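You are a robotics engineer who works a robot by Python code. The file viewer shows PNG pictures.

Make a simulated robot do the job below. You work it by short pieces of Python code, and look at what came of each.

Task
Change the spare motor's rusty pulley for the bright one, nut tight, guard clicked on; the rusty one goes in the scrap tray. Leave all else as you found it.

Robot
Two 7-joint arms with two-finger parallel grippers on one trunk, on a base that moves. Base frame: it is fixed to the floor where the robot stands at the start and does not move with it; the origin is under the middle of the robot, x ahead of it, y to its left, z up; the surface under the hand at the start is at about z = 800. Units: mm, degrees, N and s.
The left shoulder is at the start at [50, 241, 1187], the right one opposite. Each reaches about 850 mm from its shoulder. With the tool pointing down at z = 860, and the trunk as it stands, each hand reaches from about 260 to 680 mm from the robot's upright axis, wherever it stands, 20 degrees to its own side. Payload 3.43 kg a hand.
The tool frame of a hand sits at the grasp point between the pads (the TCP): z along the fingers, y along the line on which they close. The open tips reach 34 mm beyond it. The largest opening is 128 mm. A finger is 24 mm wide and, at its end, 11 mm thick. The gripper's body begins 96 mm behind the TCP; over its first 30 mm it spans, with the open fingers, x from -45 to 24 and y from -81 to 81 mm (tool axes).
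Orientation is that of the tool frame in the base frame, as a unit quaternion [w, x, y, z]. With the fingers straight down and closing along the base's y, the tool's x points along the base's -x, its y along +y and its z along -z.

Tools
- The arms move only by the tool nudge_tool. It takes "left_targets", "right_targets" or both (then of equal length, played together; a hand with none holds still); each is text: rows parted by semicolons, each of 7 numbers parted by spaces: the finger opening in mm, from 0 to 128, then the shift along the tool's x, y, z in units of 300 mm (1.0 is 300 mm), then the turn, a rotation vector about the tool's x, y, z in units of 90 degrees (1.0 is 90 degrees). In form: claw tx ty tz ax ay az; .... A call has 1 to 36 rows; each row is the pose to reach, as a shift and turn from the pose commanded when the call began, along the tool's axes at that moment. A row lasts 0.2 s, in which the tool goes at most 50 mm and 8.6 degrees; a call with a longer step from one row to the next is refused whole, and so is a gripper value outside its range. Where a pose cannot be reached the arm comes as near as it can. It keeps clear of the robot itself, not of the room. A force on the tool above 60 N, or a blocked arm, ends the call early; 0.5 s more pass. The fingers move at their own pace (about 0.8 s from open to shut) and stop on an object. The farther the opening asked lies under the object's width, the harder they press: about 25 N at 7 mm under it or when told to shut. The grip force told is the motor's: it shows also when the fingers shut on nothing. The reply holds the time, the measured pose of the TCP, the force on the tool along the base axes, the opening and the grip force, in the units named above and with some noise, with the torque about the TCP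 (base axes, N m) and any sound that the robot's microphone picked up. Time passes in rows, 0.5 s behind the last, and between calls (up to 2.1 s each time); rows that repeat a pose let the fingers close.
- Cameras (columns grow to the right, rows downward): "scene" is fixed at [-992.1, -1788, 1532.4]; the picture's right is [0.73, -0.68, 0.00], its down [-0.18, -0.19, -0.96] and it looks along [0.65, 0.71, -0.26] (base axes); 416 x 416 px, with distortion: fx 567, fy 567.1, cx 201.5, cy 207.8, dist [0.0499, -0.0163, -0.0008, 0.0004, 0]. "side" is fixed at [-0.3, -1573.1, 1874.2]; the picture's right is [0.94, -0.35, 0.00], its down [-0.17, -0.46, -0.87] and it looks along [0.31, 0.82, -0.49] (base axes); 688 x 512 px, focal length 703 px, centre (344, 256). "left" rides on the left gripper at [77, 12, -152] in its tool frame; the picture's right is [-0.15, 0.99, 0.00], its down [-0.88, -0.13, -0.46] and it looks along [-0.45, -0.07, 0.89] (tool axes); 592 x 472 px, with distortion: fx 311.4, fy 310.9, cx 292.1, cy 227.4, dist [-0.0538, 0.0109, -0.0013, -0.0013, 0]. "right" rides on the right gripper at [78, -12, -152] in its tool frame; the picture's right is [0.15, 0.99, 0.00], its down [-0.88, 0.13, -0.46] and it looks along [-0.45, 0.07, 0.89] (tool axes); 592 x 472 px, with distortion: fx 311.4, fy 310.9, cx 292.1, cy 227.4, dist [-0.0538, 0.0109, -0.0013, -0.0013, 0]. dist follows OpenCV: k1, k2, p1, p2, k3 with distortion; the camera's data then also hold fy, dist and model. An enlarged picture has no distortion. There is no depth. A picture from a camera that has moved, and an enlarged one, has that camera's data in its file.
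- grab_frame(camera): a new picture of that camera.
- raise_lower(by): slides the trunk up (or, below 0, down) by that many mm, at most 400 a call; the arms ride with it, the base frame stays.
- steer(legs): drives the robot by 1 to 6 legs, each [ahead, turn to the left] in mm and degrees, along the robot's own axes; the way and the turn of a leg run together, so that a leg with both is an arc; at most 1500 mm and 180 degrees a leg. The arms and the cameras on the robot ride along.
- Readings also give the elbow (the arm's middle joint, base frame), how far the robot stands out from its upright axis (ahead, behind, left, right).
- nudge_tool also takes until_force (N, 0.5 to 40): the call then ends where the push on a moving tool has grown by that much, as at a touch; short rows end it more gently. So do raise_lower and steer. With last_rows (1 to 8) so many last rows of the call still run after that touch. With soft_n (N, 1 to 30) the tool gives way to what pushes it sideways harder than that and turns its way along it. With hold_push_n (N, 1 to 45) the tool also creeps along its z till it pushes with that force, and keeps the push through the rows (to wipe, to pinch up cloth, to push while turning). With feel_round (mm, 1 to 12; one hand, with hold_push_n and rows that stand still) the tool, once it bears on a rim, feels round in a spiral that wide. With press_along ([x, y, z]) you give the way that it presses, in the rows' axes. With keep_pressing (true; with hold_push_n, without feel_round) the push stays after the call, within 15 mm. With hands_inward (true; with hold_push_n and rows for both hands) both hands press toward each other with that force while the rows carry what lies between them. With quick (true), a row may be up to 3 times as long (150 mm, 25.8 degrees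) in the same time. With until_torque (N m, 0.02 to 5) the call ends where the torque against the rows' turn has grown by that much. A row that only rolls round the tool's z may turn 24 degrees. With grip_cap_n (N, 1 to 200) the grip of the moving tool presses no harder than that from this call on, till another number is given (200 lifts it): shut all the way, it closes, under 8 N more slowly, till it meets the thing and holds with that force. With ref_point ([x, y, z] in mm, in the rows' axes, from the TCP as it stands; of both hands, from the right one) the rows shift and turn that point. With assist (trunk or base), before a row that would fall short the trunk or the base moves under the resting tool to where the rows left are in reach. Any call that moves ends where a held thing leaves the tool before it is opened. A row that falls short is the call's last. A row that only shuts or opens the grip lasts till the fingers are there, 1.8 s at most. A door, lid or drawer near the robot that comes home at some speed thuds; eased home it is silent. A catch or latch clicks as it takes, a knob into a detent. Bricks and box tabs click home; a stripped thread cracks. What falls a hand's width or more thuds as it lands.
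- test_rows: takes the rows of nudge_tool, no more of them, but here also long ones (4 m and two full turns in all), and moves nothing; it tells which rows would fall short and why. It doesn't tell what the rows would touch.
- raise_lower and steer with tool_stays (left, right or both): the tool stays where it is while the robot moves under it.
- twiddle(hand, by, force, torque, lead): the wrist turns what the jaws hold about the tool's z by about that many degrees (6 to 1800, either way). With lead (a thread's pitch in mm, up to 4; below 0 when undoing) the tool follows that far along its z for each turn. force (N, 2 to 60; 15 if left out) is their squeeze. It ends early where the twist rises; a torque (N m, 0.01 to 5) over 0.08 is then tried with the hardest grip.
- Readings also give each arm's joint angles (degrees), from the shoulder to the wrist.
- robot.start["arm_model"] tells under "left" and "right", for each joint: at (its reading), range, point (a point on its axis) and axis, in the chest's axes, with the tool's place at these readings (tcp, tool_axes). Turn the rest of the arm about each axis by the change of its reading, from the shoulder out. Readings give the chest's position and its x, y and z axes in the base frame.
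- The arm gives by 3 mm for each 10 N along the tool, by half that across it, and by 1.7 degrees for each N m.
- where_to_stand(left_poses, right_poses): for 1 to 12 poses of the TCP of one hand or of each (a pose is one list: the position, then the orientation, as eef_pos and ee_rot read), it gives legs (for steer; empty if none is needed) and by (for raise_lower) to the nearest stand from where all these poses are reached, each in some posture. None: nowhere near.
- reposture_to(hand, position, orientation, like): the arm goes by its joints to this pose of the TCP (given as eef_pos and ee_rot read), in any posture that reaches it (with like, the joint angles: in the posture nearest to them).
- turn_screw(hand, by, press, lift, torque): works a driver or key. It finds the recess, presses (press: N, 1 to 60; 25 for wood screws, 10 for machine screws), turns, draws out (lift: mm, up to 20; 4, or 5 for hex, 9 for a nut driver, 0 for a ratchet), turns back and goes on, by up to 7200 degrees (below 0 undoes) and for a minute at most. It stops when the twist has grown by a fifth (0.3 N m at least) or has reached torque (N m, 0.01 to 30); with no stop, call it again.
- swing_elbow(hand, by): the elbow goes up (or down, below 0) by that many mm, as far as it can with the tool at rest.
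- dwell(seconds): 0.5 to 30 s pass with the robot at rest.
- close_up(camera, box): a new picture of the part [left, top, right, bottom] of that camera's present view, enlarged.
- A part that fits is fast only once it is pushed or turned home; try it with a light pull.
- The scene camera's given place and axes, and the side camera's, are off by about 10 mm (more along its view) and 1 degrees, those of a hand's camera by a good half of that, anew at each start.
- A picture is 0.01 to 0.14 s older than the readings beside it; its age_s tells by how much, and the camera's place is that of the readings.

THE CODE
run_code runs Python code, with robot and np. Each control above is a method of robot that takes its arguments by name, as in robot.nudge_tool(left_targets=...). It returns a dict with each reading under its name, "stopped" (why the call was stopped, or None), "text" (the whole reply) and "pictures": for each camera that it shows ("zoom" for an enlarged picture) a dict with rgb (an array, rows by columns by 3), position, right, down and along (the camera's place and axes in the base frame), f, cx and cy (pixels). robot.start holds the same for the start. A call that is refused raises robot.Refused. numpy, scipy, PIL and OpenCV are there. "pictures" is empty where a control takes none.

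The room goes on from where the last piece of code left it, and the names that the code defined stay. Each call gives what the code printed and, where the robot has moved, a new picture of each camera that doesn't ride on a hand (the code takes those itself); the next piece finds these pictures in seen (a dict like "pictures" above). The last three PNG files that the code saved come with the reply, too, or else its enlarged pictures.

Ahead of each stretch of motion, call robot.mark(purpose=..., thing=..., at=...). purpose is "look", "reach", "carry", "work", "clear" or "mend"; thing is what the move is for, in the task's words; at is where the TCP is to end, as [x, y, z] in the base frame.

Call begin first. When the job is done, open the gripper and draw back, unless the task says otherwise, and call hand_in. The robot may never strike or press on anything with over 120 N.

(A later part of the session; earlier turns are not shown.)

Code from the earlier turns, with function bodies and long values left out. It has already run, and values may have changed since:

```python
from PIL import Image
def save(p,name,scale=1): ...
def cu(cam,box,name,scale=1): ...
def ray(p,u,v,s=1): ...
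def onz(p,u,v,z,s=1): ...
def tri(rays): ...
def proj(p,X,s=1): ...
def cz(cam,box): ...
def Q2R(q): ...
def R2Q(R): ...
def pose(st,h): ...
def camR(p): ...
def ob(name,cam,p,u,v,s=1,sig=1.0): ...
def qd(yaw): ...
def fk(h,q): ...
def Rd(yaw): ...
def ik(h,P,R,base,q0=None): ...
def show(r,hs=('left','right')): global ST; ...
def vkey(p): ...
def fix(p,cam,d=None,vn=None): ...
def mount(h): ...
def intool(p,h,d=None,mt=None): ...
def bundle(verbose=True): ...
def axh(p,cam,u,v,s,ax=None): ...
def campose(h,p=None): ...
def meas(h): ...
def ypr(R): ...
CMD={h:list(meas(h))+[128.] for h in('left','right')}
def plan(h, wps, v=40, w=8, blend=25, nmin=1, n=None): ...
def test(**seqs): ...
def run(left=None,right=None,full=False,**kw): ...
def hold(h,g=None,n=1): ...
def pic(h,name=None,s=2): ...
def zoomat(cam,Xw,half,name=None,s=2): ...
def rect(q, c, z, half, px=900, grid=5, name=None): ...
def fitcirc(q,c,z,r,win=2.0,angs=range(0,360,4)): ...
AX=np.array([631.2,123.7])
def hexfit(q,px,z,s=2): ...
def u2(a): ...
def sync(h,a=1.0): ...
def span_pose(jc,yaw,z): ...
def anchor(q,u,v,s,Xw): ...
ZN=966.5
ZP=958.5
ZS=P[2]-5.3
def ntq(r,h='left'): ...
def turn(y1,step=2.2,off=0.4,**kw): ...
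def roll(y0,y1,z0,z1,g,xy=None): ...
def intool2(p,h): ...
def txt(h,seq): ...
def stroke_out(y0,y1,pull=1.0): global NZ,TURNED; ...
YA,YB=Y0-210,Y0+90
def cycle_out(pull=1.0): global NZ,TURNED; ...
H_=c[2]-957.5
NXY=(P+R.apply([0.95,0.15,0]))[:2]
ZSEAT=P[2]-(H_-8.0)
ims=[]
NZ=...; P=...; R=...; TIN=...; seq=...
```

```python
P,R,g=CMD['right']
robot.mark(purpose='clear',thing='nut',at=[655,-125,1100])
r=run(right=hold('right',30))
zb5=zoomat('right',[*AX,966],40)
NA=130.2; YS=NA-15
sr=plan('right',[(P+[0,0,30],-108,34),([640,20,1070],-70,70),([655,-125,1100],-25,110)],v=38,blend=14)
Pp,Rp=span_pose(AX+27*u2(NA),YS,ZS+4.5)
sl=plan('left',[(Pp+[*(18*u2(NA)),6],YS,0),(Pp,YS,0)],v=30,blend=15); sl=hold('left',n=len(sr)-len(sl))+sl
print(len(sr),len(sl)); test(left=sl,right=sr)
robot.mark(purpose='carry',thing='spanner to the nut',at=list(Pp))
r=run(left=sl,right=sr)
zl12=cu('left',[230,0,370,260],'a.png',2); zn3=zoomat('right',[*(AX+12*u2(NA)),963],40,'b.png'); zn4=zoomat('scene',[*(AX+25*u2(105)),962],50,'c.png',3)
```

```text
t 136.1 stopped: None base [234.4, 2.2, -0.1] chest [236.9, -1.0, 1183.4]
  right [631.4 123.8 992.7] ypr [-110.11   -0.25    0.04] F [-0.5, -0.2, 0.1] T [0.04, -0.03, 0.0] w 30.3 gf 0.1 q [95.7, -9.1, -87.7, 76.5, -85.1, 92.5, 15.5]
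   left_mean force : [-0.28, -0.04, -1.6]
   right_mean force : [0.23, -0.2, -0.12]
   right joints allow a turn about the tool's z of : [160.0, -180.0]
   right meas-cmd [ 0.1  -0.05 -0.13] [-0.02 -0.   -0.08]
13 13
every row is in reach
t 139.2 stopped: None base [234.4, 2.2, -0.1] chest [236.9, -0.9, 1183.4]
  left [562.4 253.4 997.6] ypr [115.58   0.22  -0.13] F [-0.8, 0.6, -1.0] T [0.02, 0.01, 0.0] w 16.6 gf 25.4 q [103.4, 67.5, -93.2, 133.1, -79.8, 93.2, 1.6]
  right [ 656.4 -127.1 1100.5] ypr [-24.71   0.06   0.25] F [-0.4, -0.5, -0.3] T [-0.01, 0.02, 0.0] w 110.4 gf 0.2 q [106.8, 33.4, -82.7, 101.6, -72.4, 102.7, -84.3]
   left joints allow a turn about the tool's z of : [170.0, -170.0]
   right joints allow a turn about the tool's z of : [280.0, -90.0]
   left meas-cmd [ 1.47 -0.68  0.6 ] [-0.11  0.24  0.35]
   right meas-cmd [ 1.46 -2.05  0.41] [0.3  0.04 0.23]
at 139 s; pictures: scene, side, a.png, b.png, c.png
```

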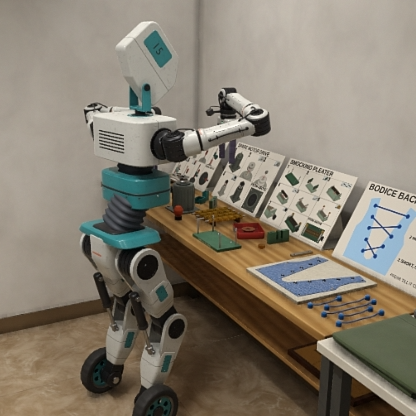

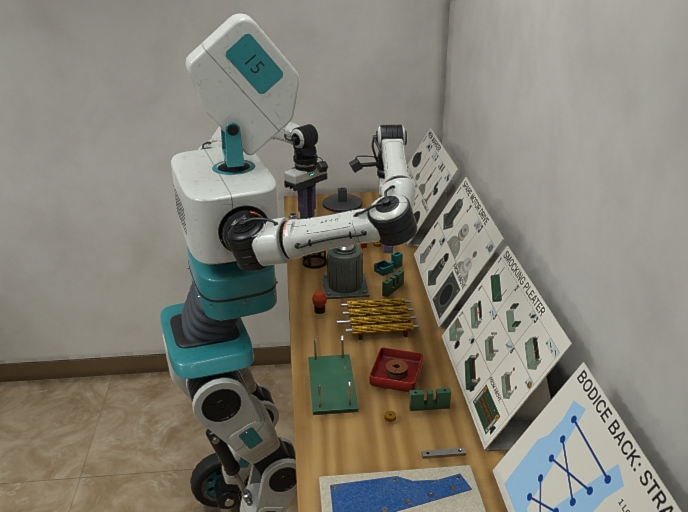

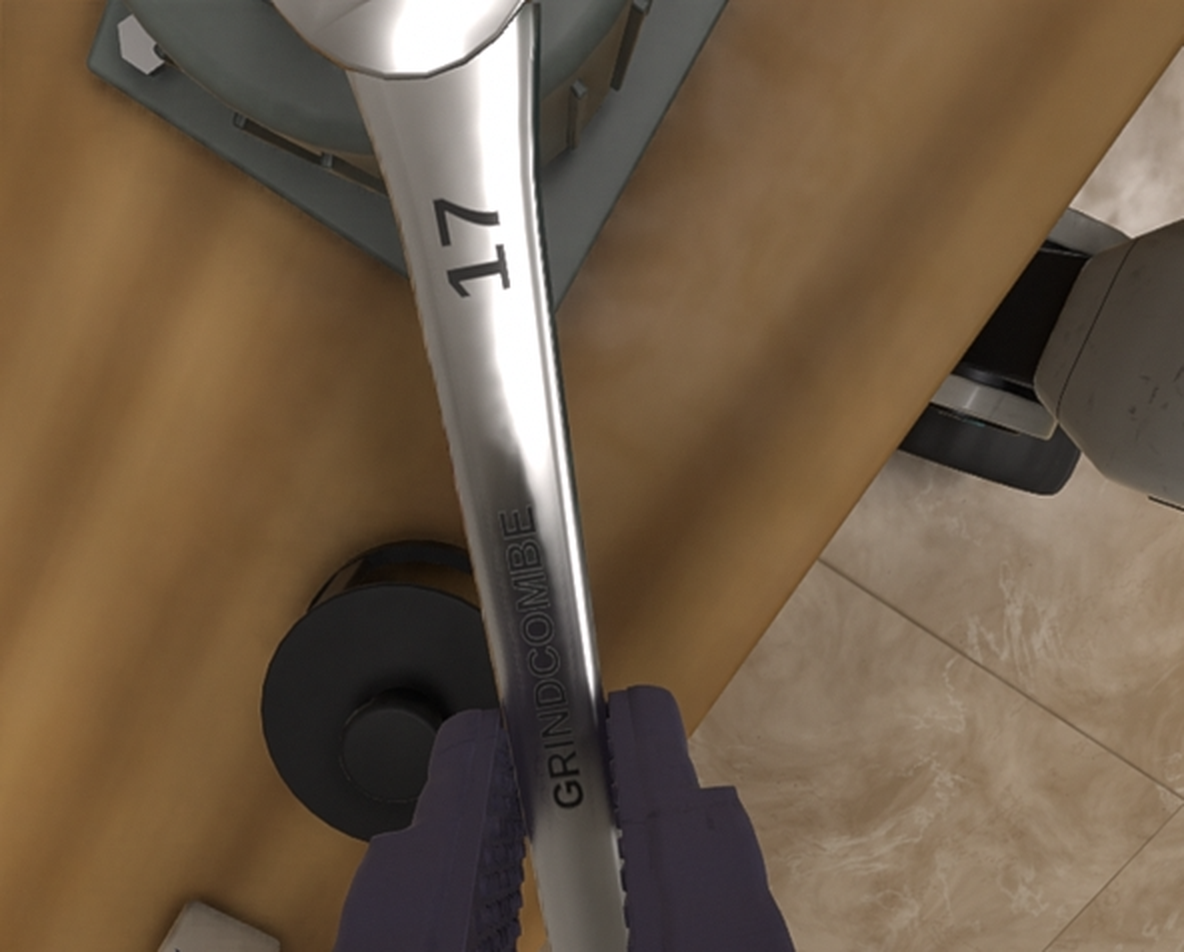

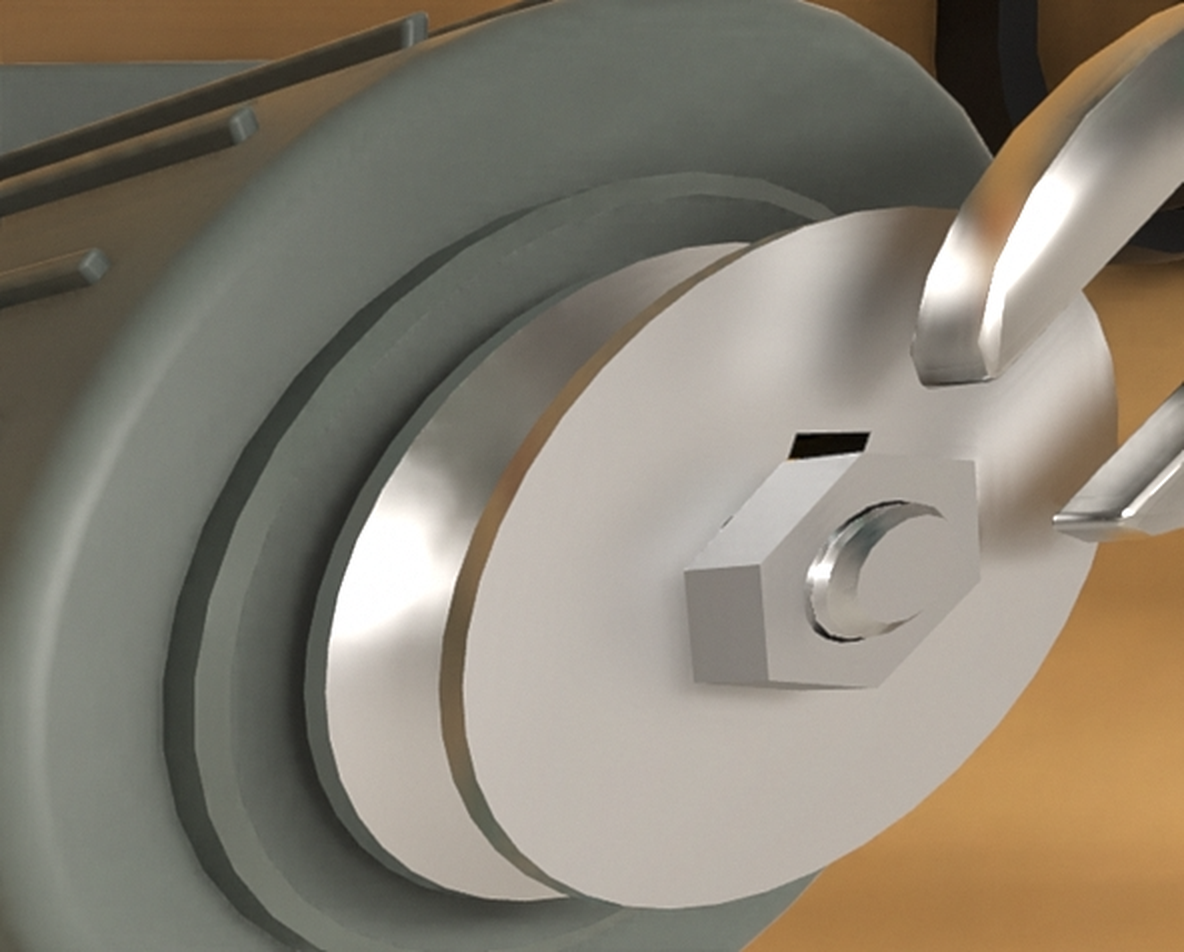

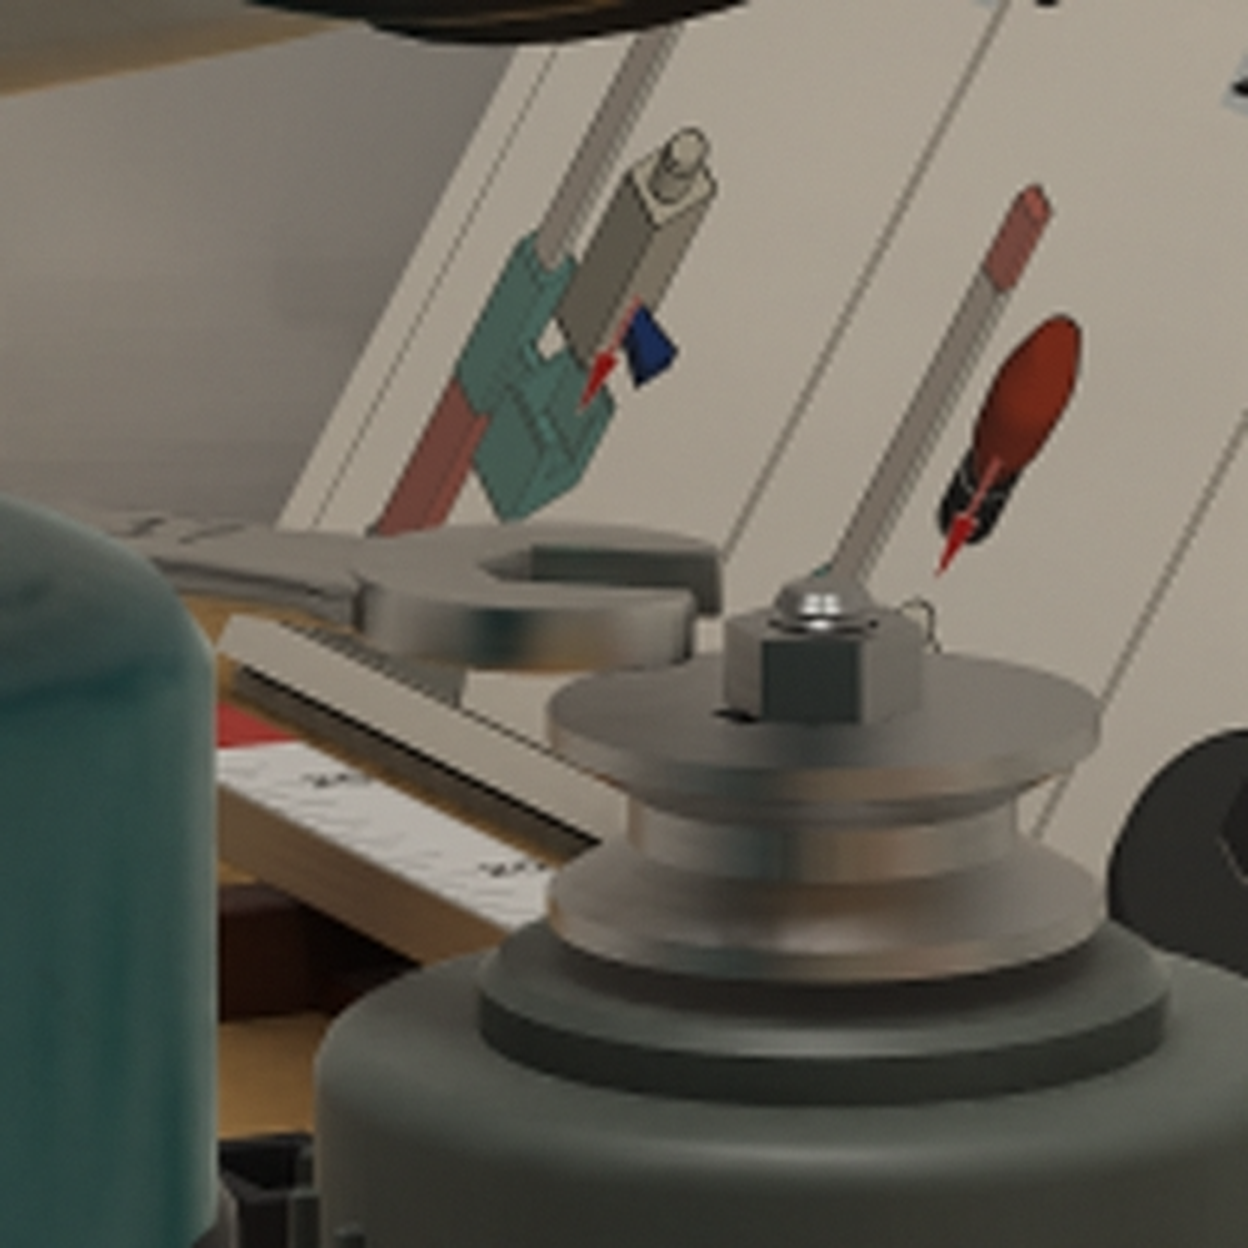

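```python
q=fix(zn3,'right'); npx=[(761,565),(864,452),(974,461),(979,577),(876,688),(770,681)]
c,a,rr=hexfit(q,npx,ZN); print(c,a,rr); q['position']=q['position']+[*(AX-c),0]
qs=anchor(fix(zn4,'scene'),824,709,3,[*AX,ZP])
print('nut corner',tri([ray(q,761,565,2),ray(qs,862,642,3)]),tri([ray(q,685,571,2),ray(qs,862,724,3)]))
pts={}
for n,a_,b_ in [('Atop',(994,377),(693,598)),('Abot',(926,385),(693,659)),('Etop',(1121,517),(716,555)),('Ebot',(1053,519),(716,616))]:
    pts[n]=tri([ray(q,*a_,2),ray(qs,*b_,3)]); print(n,pts[n],(pts[n][0][:2]-AX)@u2(a+120),(pts[n][0][:2]-AX)@u2(a+210))
```

```text
[631.77 124.68] 10.834550217001102 [9.74 9.84 9.83 9.66 9.84 9.88]
nut corner (array([627.86, 113.95, 967.31]), [0.1, 0.1]) (array([627.83, 113.94, 959.17]), [0.1, 0.1])
Atop (array([618.21, 128.17, 970.72]), [0.1, 0.1]) 11.881417796654926 6.905947326962537
Abot (array([617.99, 127.88, 964.71]), [0.0, 0.0]) 11.798653420166817 7.2571083473119495
Etop (array([631.82, 140.38, 970.81]), [0.2, 0.2]) 12.214890690496818 -11.378310615818394
Ebot (array([631.47, 140.05, 964.84]), [0.2, 0.2]) 12.19307796346247 -10.89089159877907
at 139 s; pictures: none, as the robot has not moved
```

```python
NA=130.6; YS=NA-15.3; JT=np.array([121.9,-2.6,30]); ZS-=0.3
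rows=[(*span_pose(AX+d*u2(NA),YS,z),0) for d,z in((25,ZS+2),(22.5,ZS),(20.5,ZS))]
robot.mark(purpose='work',thing='nut',at=list(span_pose(AX,86,ZS)[0]))
r=run(left=rows,until_force=5)
zn3=zoomat('right',[*(AX+12*u2(NA)),963],40,'b.png'); zn4=zoomat('scene',[*(AX+25*u2(105)),962],50,'c.png',3)
```

```text
t 140.3 stopped: None base [234.4, 2.2, -0.1] chest [236.9, -1.0, 1183.4]
  left [563.9 247.4 991.9] ypr [115.58   0.12  -0.19] F [-0.7, -0.9, -1.9] T [0.05, 0.02, -0.02] w 16.6 gf 24.5 q [102.5, 66.3, -93.6, 132.9, -80.9, 92.3, 2.4]
   left joints allow a turn about the tool's z of : [170.0, -170.0]
   left meas-cmd [ 0.43 -0.55 -0.72] [-0.13  0.12  0.24]
at 140 s; pictures: scene, side, b.png, c.png
```

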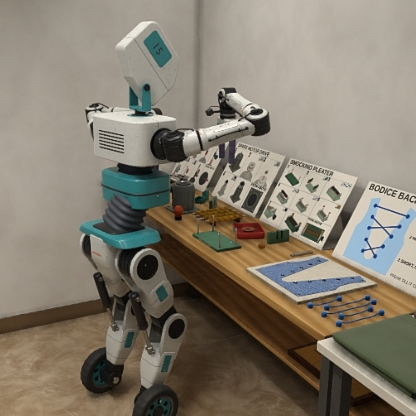

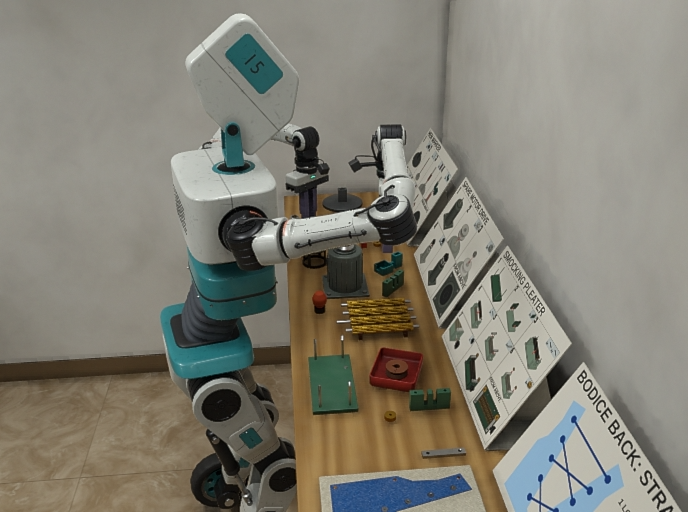

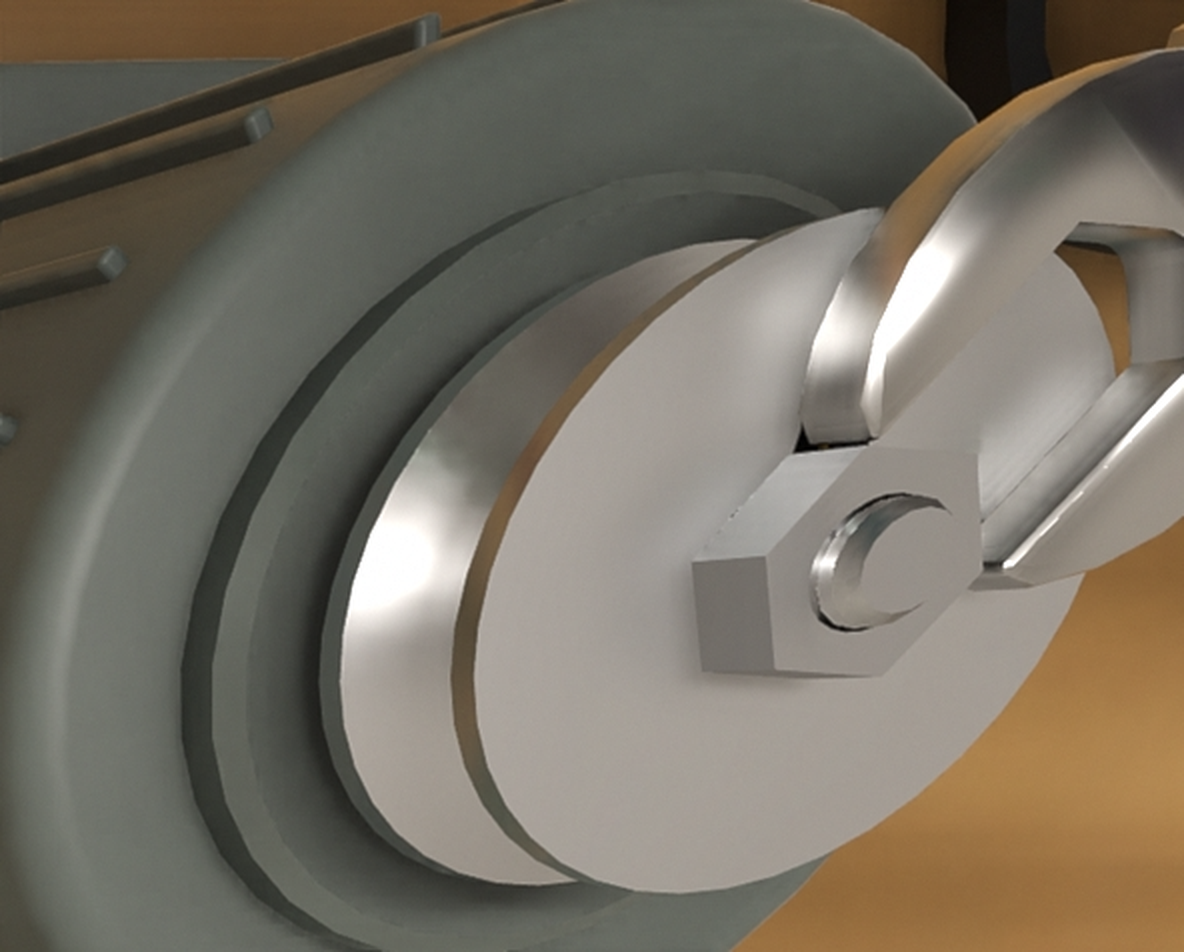

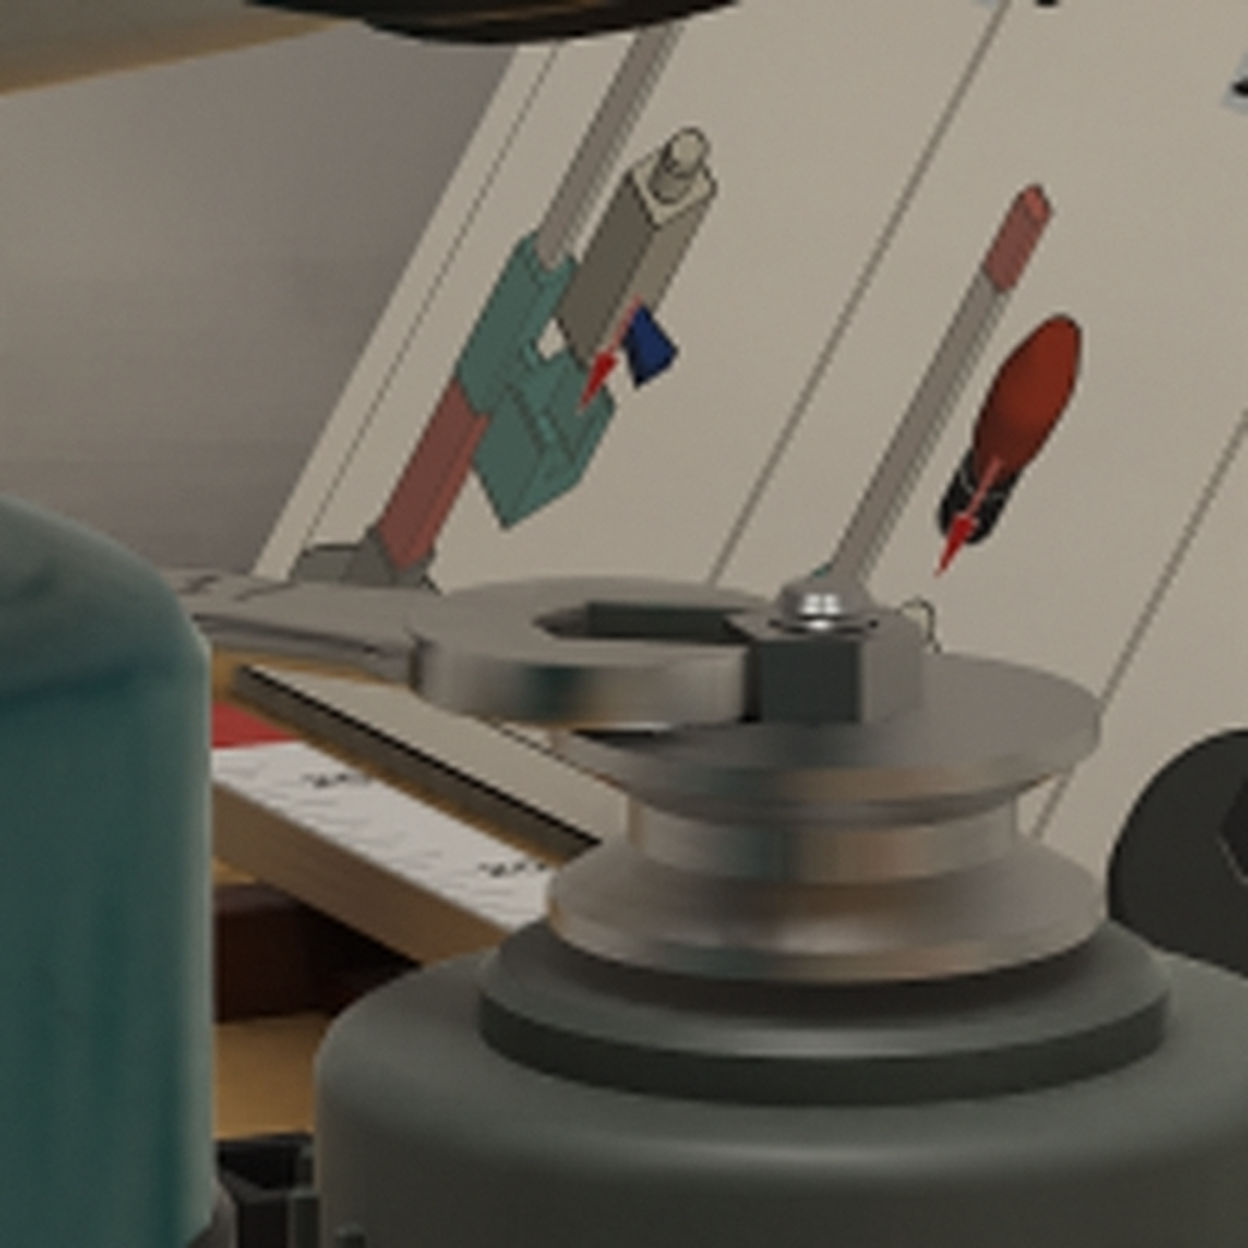

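```python
q=fix(zn3,'right'); npx=[(766,556),(869,447),(977,454),(982,568),(880,677),(775,670)]
c,a,rr=hexfit(q,npx,ZN); print(c,a,rr); q['position']=q['position']+[*(AX-c),0]
qs=anchor(fix(zn4,'scene'),824,709,3,[*AX,ZP])
n0=tri([ray(q,766,556,2),ray(qs,862,642,3)])[0]; At=tri([ray(q,877,437,2),ray(qs,752,649,3)]); print(n0,At)
zt=ZN+At[0][2]-n0[2]
A,B,D,E_=[onz(q,u,v,zt,2)[:2] for u,v in[(877,437),(1080,224),(1183,380),(1007,566)]]
lat=[(p_-AX)@u2(NA+90) for p_ in(A,B,D,E_)]; al=[(p_-AX)@u2(NA) for p_ in(A,B,D,E_)]; print(zt,lat,al,np.mean(lat))
```

```text
[630.68 124.25] 10.544458603747808 [9.8  9.65 9.85 9.67 9.79 9.88]
[627.8  113.89 967.33] (array([621.18, 122.87, 966.14]), [0.1, 0.1])
965.3069581417365 [np.float64(7.594078006984779), np.float64(7.104806906687391), np.float64(-10.683108353620154), np.float64(-10.803932374887593)] [np.float64(6.446595441920806), np.float64(25.11775041369174), np.float64(23.55661053452873), np.float64(6.9684609663776715)] -1.6970389537088941
at 140 s; pictures: none, as the robot has not moved
```

```python
off=1.6*u2(NA+90)+1.1*u2(NA); AXs=AX+off/2; JT=JT-np.r_[Rd(YS).inv().apply([*(off/2),0])[:2],0]; print(JT,AXs); ZS+=0.3
rows=[(*span_pose(AXs+d*u2(NA),YS,ZS),0) for d in (19.5,17,13,9,5,2,0.4)]
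r=run(left=rows,until_force=6); print(ntq(r))
zn3=zoomat('right',[*(AX+12*u2(NA)),963],40,'b.png'); zn4=zoomat('scene',[*(AX+25*u2(105)),962],50,'c.png',3)
```

```text
[122.22  -3.52  30.  ] [630.23 123.6 ]
t 142.0 stopped: None base [234.4, 2.3, -0.1] chest [236.8, -0.9, 1183.4]
  left [575.3 233.4 992.7] ypr [115.58   0.22  -0.13] F [-0.5, 1.1, -1.3] T [0.12, 0.09, 0.0] w 16.6 gf 25.5 q [102.0, 62.1, -93.3, 130.5, -80.8, 91.9, 4.2]
   left joints allow a turn about the tool's z of : [170.0, -170.0]
   left meas-cmd [ 0.3   0.02 -0.07] [-0.07  0.2   0.32]
-0.006640000000000097
at 142 s; pictures: scene, side, b.png, c.png
```

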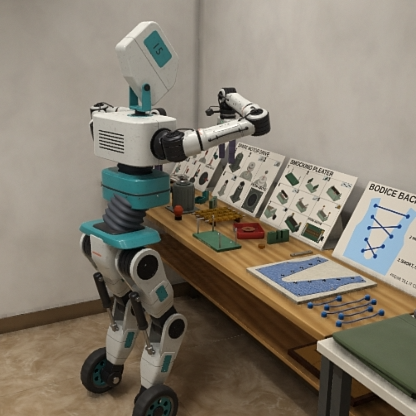

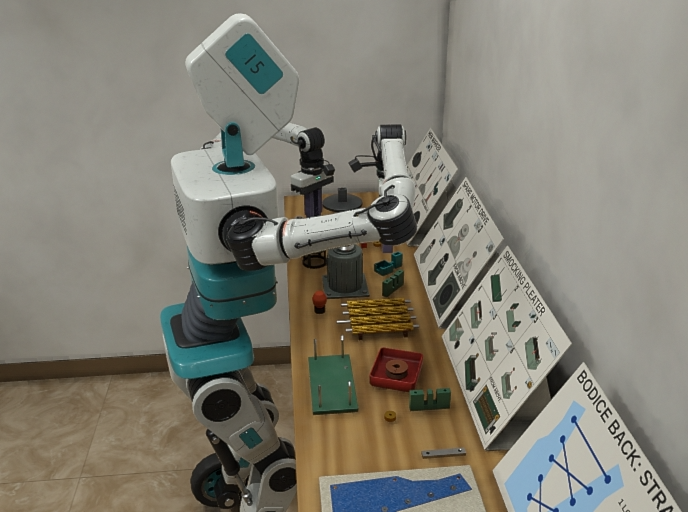

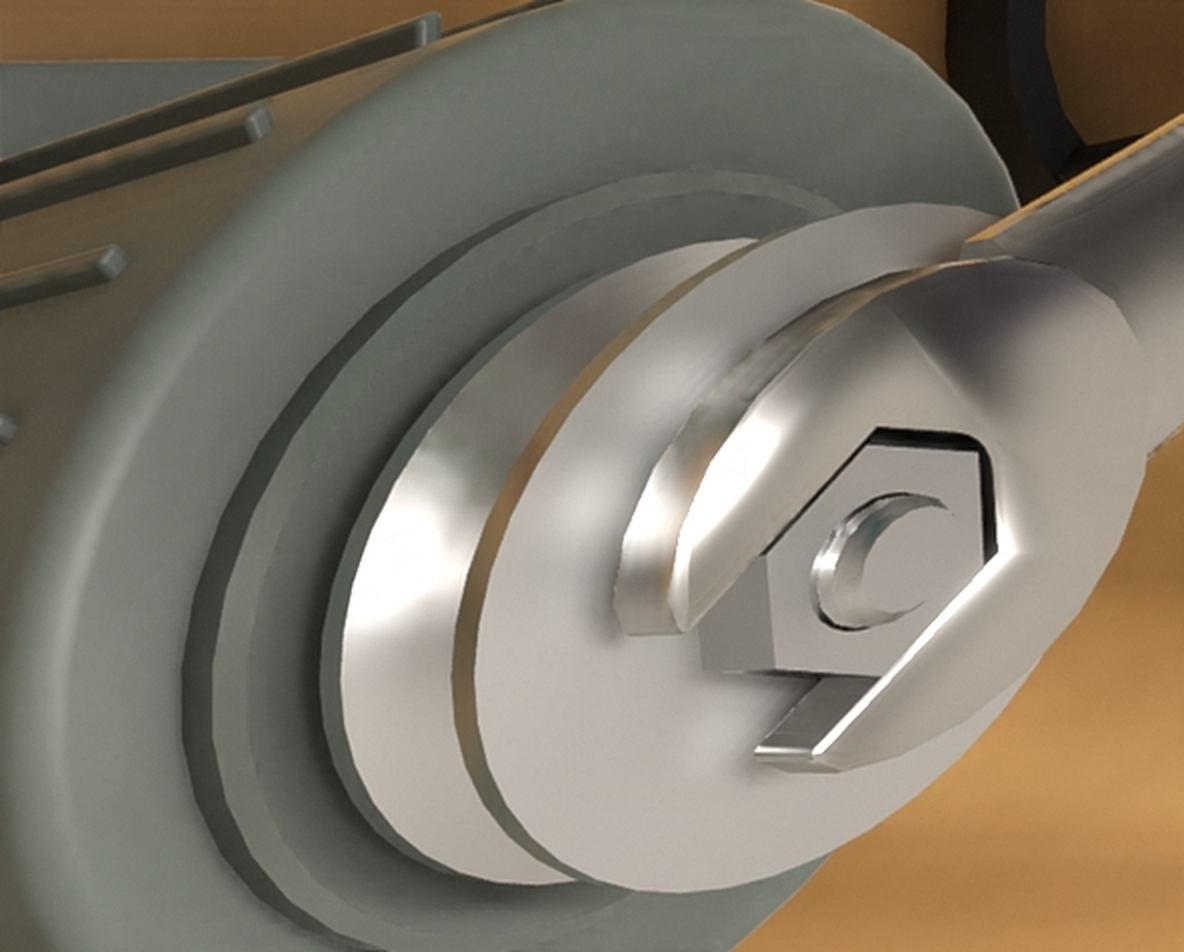

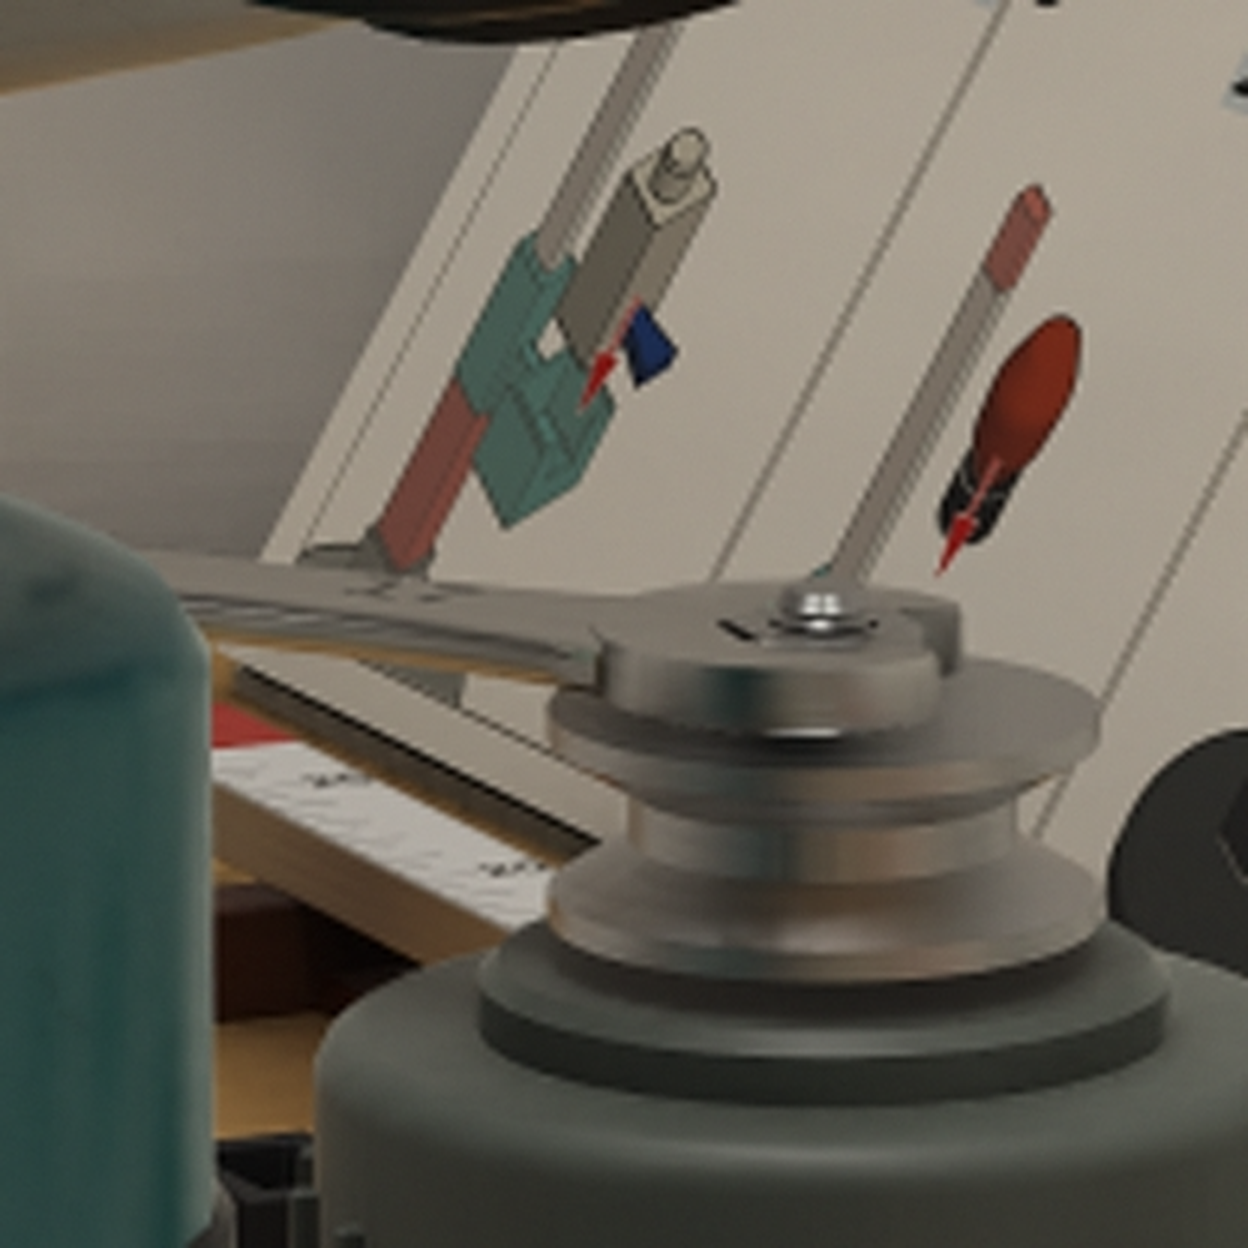

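```python
def turn(y1,step=2.2,off=0.2,**kw):
    y0=ypr(CMD['left'][1])[0]; n=int(np.ceil(abs(y1-y0)/step))
    rows=[(*span_pose(AXs+off*u2(y+15),y,ZS),0) for y in np.linspace(y0,y1,n+1)[1:]]
    r=run(left=rows,**kw); print('torque on tool about nut',round(ntq(r),2)); return r
r=turn(92,until_force=14)
zn3=zoomat('right',[*(AX+12*u2(NA)),963],40,'b.png')
```

```text
t 144.5 stopped: None base [234.4, 2.3, -0.1] chest [235.9, -0.6, 1181.7]
  left [618.8 245.9 991.9] ypr [92.92  0.4  -0.09] F [-6.6, 2.5, 0.7] T [-0.04, 0.26, 0.31] w 16.7 gf 25.5 q [101.6, 59.8, -94.4, 120.4, -81.7, 92.0, -26.4]
   left joints allow a turn about the tool's z of : [140.0, -200.0]
   left meas-cmd [-3.65  0.3  -0.76] [-0.14  0.47  0.92]
torque on tool about nut 1.09
at 145 s; pictures: scene, side, b.png
```

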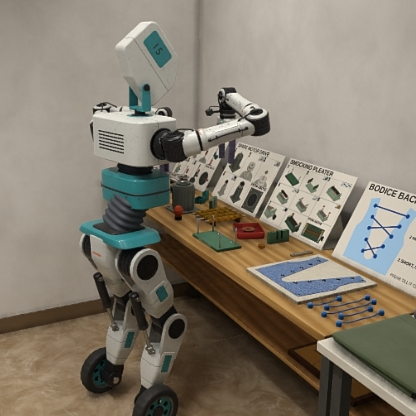

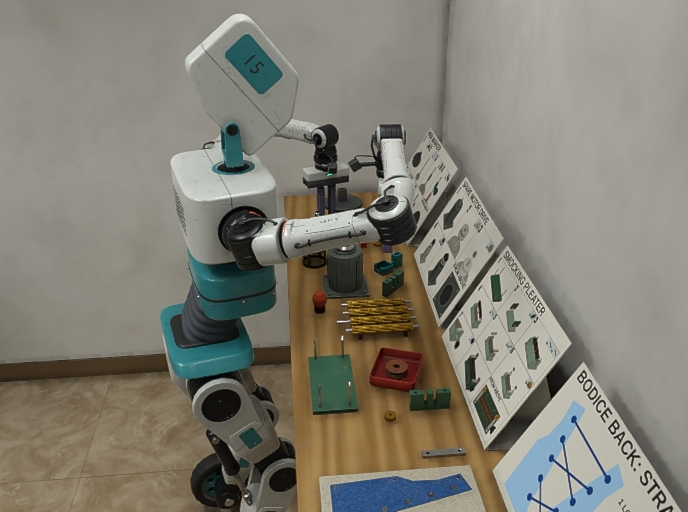

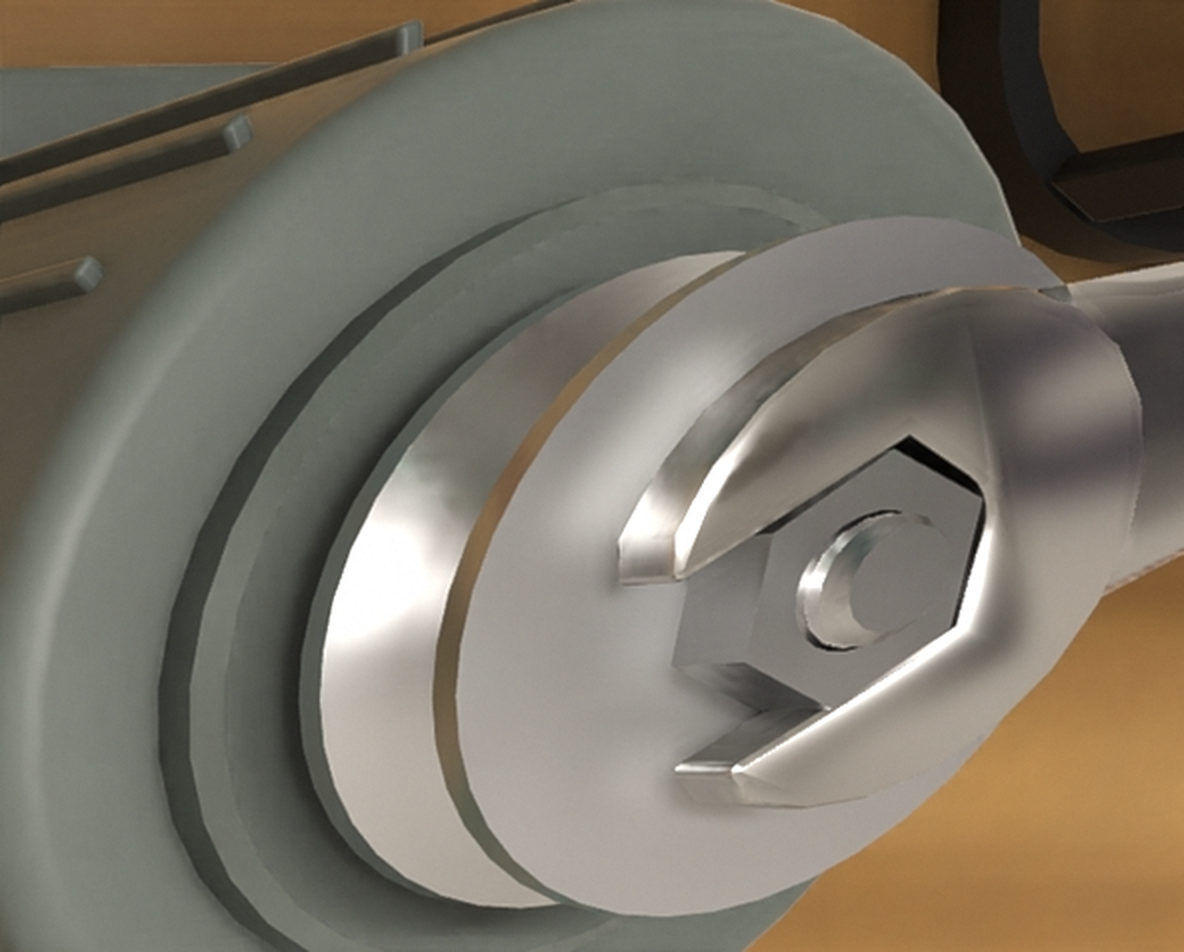

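```python
print(hexfit(fix(zn3,'right'),[(771,534),(898,448),(979,497),(955,627),(830,709),(745,661)],ZN))
r=turn(82.5,step=2,until_force=12)
zn3=zoomat('right',[*(AX+12*u2(NA)),963],40,'b.png')
```

```text
(array([632.82, 125.52]), np.float64(52.67974688835763), array([10.03,  9.87,  9.68, 10.24,  9.94,  9.91]))
t 146.0 stopped: stopped in row 5 (left hand): the force on the tool changed by as much as was asked; the commanded pose now lies on the row's line, as far along as the tool got base [234.5, 2.2, -0.1] chest [235.9, -0.8, 1181.7]
  left [628.  246.2 992.2] ypr [88.38  1.86  0.11] F [-7.5, -0.1, 2.3] T [0.0, 0.15, 0.51] w 17.5 gf 25.1 q [100.8, 58.3, -94.0, 117.4, -81.0, 93.0, -32.4]
   left joints allow a turn about the tool's z of : [140.0, -200.0]
   stopped in row 5 (left hand) : the force on the tool changed by as much as was asked; the commanded pose now lies on the row's line, as far along as the tool got
   left meas-cmd [-15.51   1.29  -0.89] [0.14 1.9  5.79]
torque on tool about nut 1.43
at 146 s; pictures: scene, side, b.png
```

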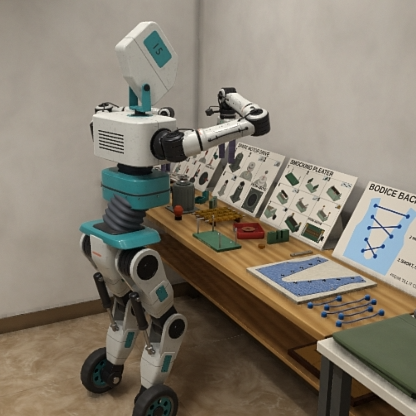

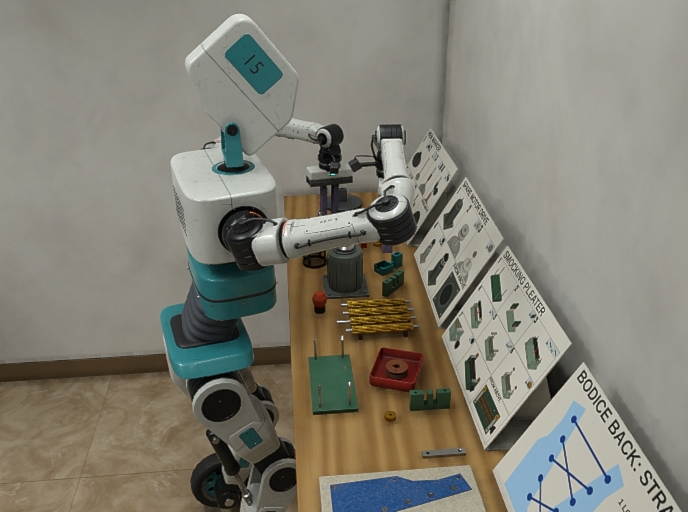

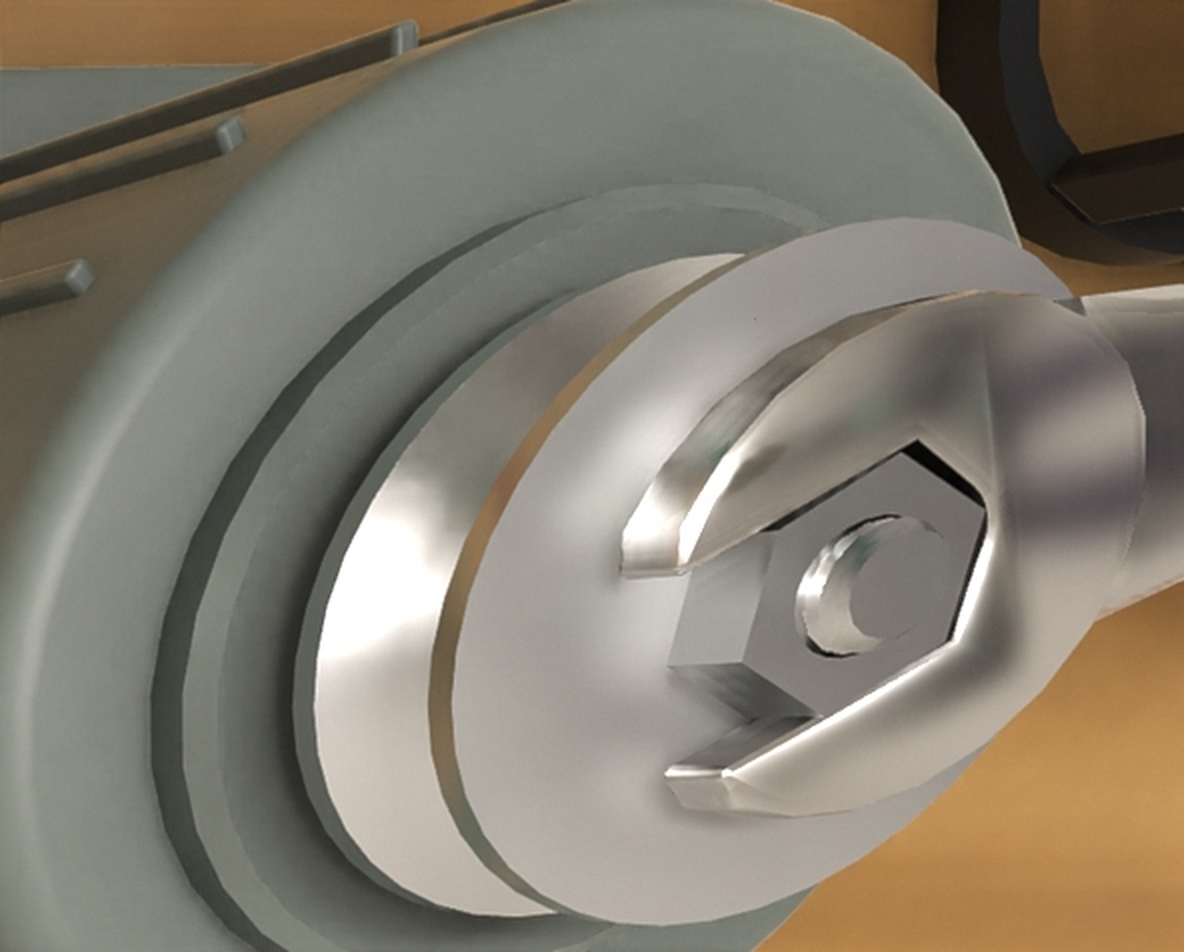

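```python
print(hexfit(fix(zn3,'right'),[(777,532),(903,452),(982,508),(951,640),(823,717),(742,661)],ZN))
CMD['left']=[*span_pose(AXs+0.2*u2(102.5),87.5,ZS),0]
r=turn(94,step=3.3,off=0.5)
zn3=zoomat('right',[*(AX+12*u2(NA)),963],40,'b.png'); zl12=cu('left',[230,0,370,260],'a.png',2); zn4=zoomat('scene',[*(AX+25*u2(105)),962],50,'c.png',3)
```

```text
(array([633.02, 125.57]), np.float64(49.47864777409593), array([ 9.89,  9.86,  9.68, 10.25,  9.97,  9.9 ]))
t 146.8 stopped: None base [234.5, 2.2, -0.1] chest [237.0, -1.0, 1182.2]
  left [618.6 246.1 992.1] ypr [94.37  1.3   0.11] F [3.7, 0.4, -0.6] T [0.01, -0.05, 0.29] w 16.7 gf 24.9 q [101.2, 59.6, -93.8, 120.3, -81.1, 92.9, -24.8]
   left joints allow a turn about the tool's z of : [140.0, -200.0]
   left meas-cmd [-0.07  0.33 -0.55] [0.12 1.36 0.3 ]
torque on tool about nut -0.17
at 147 s; pictures: scene, side, b.png, a.png, c.png
```

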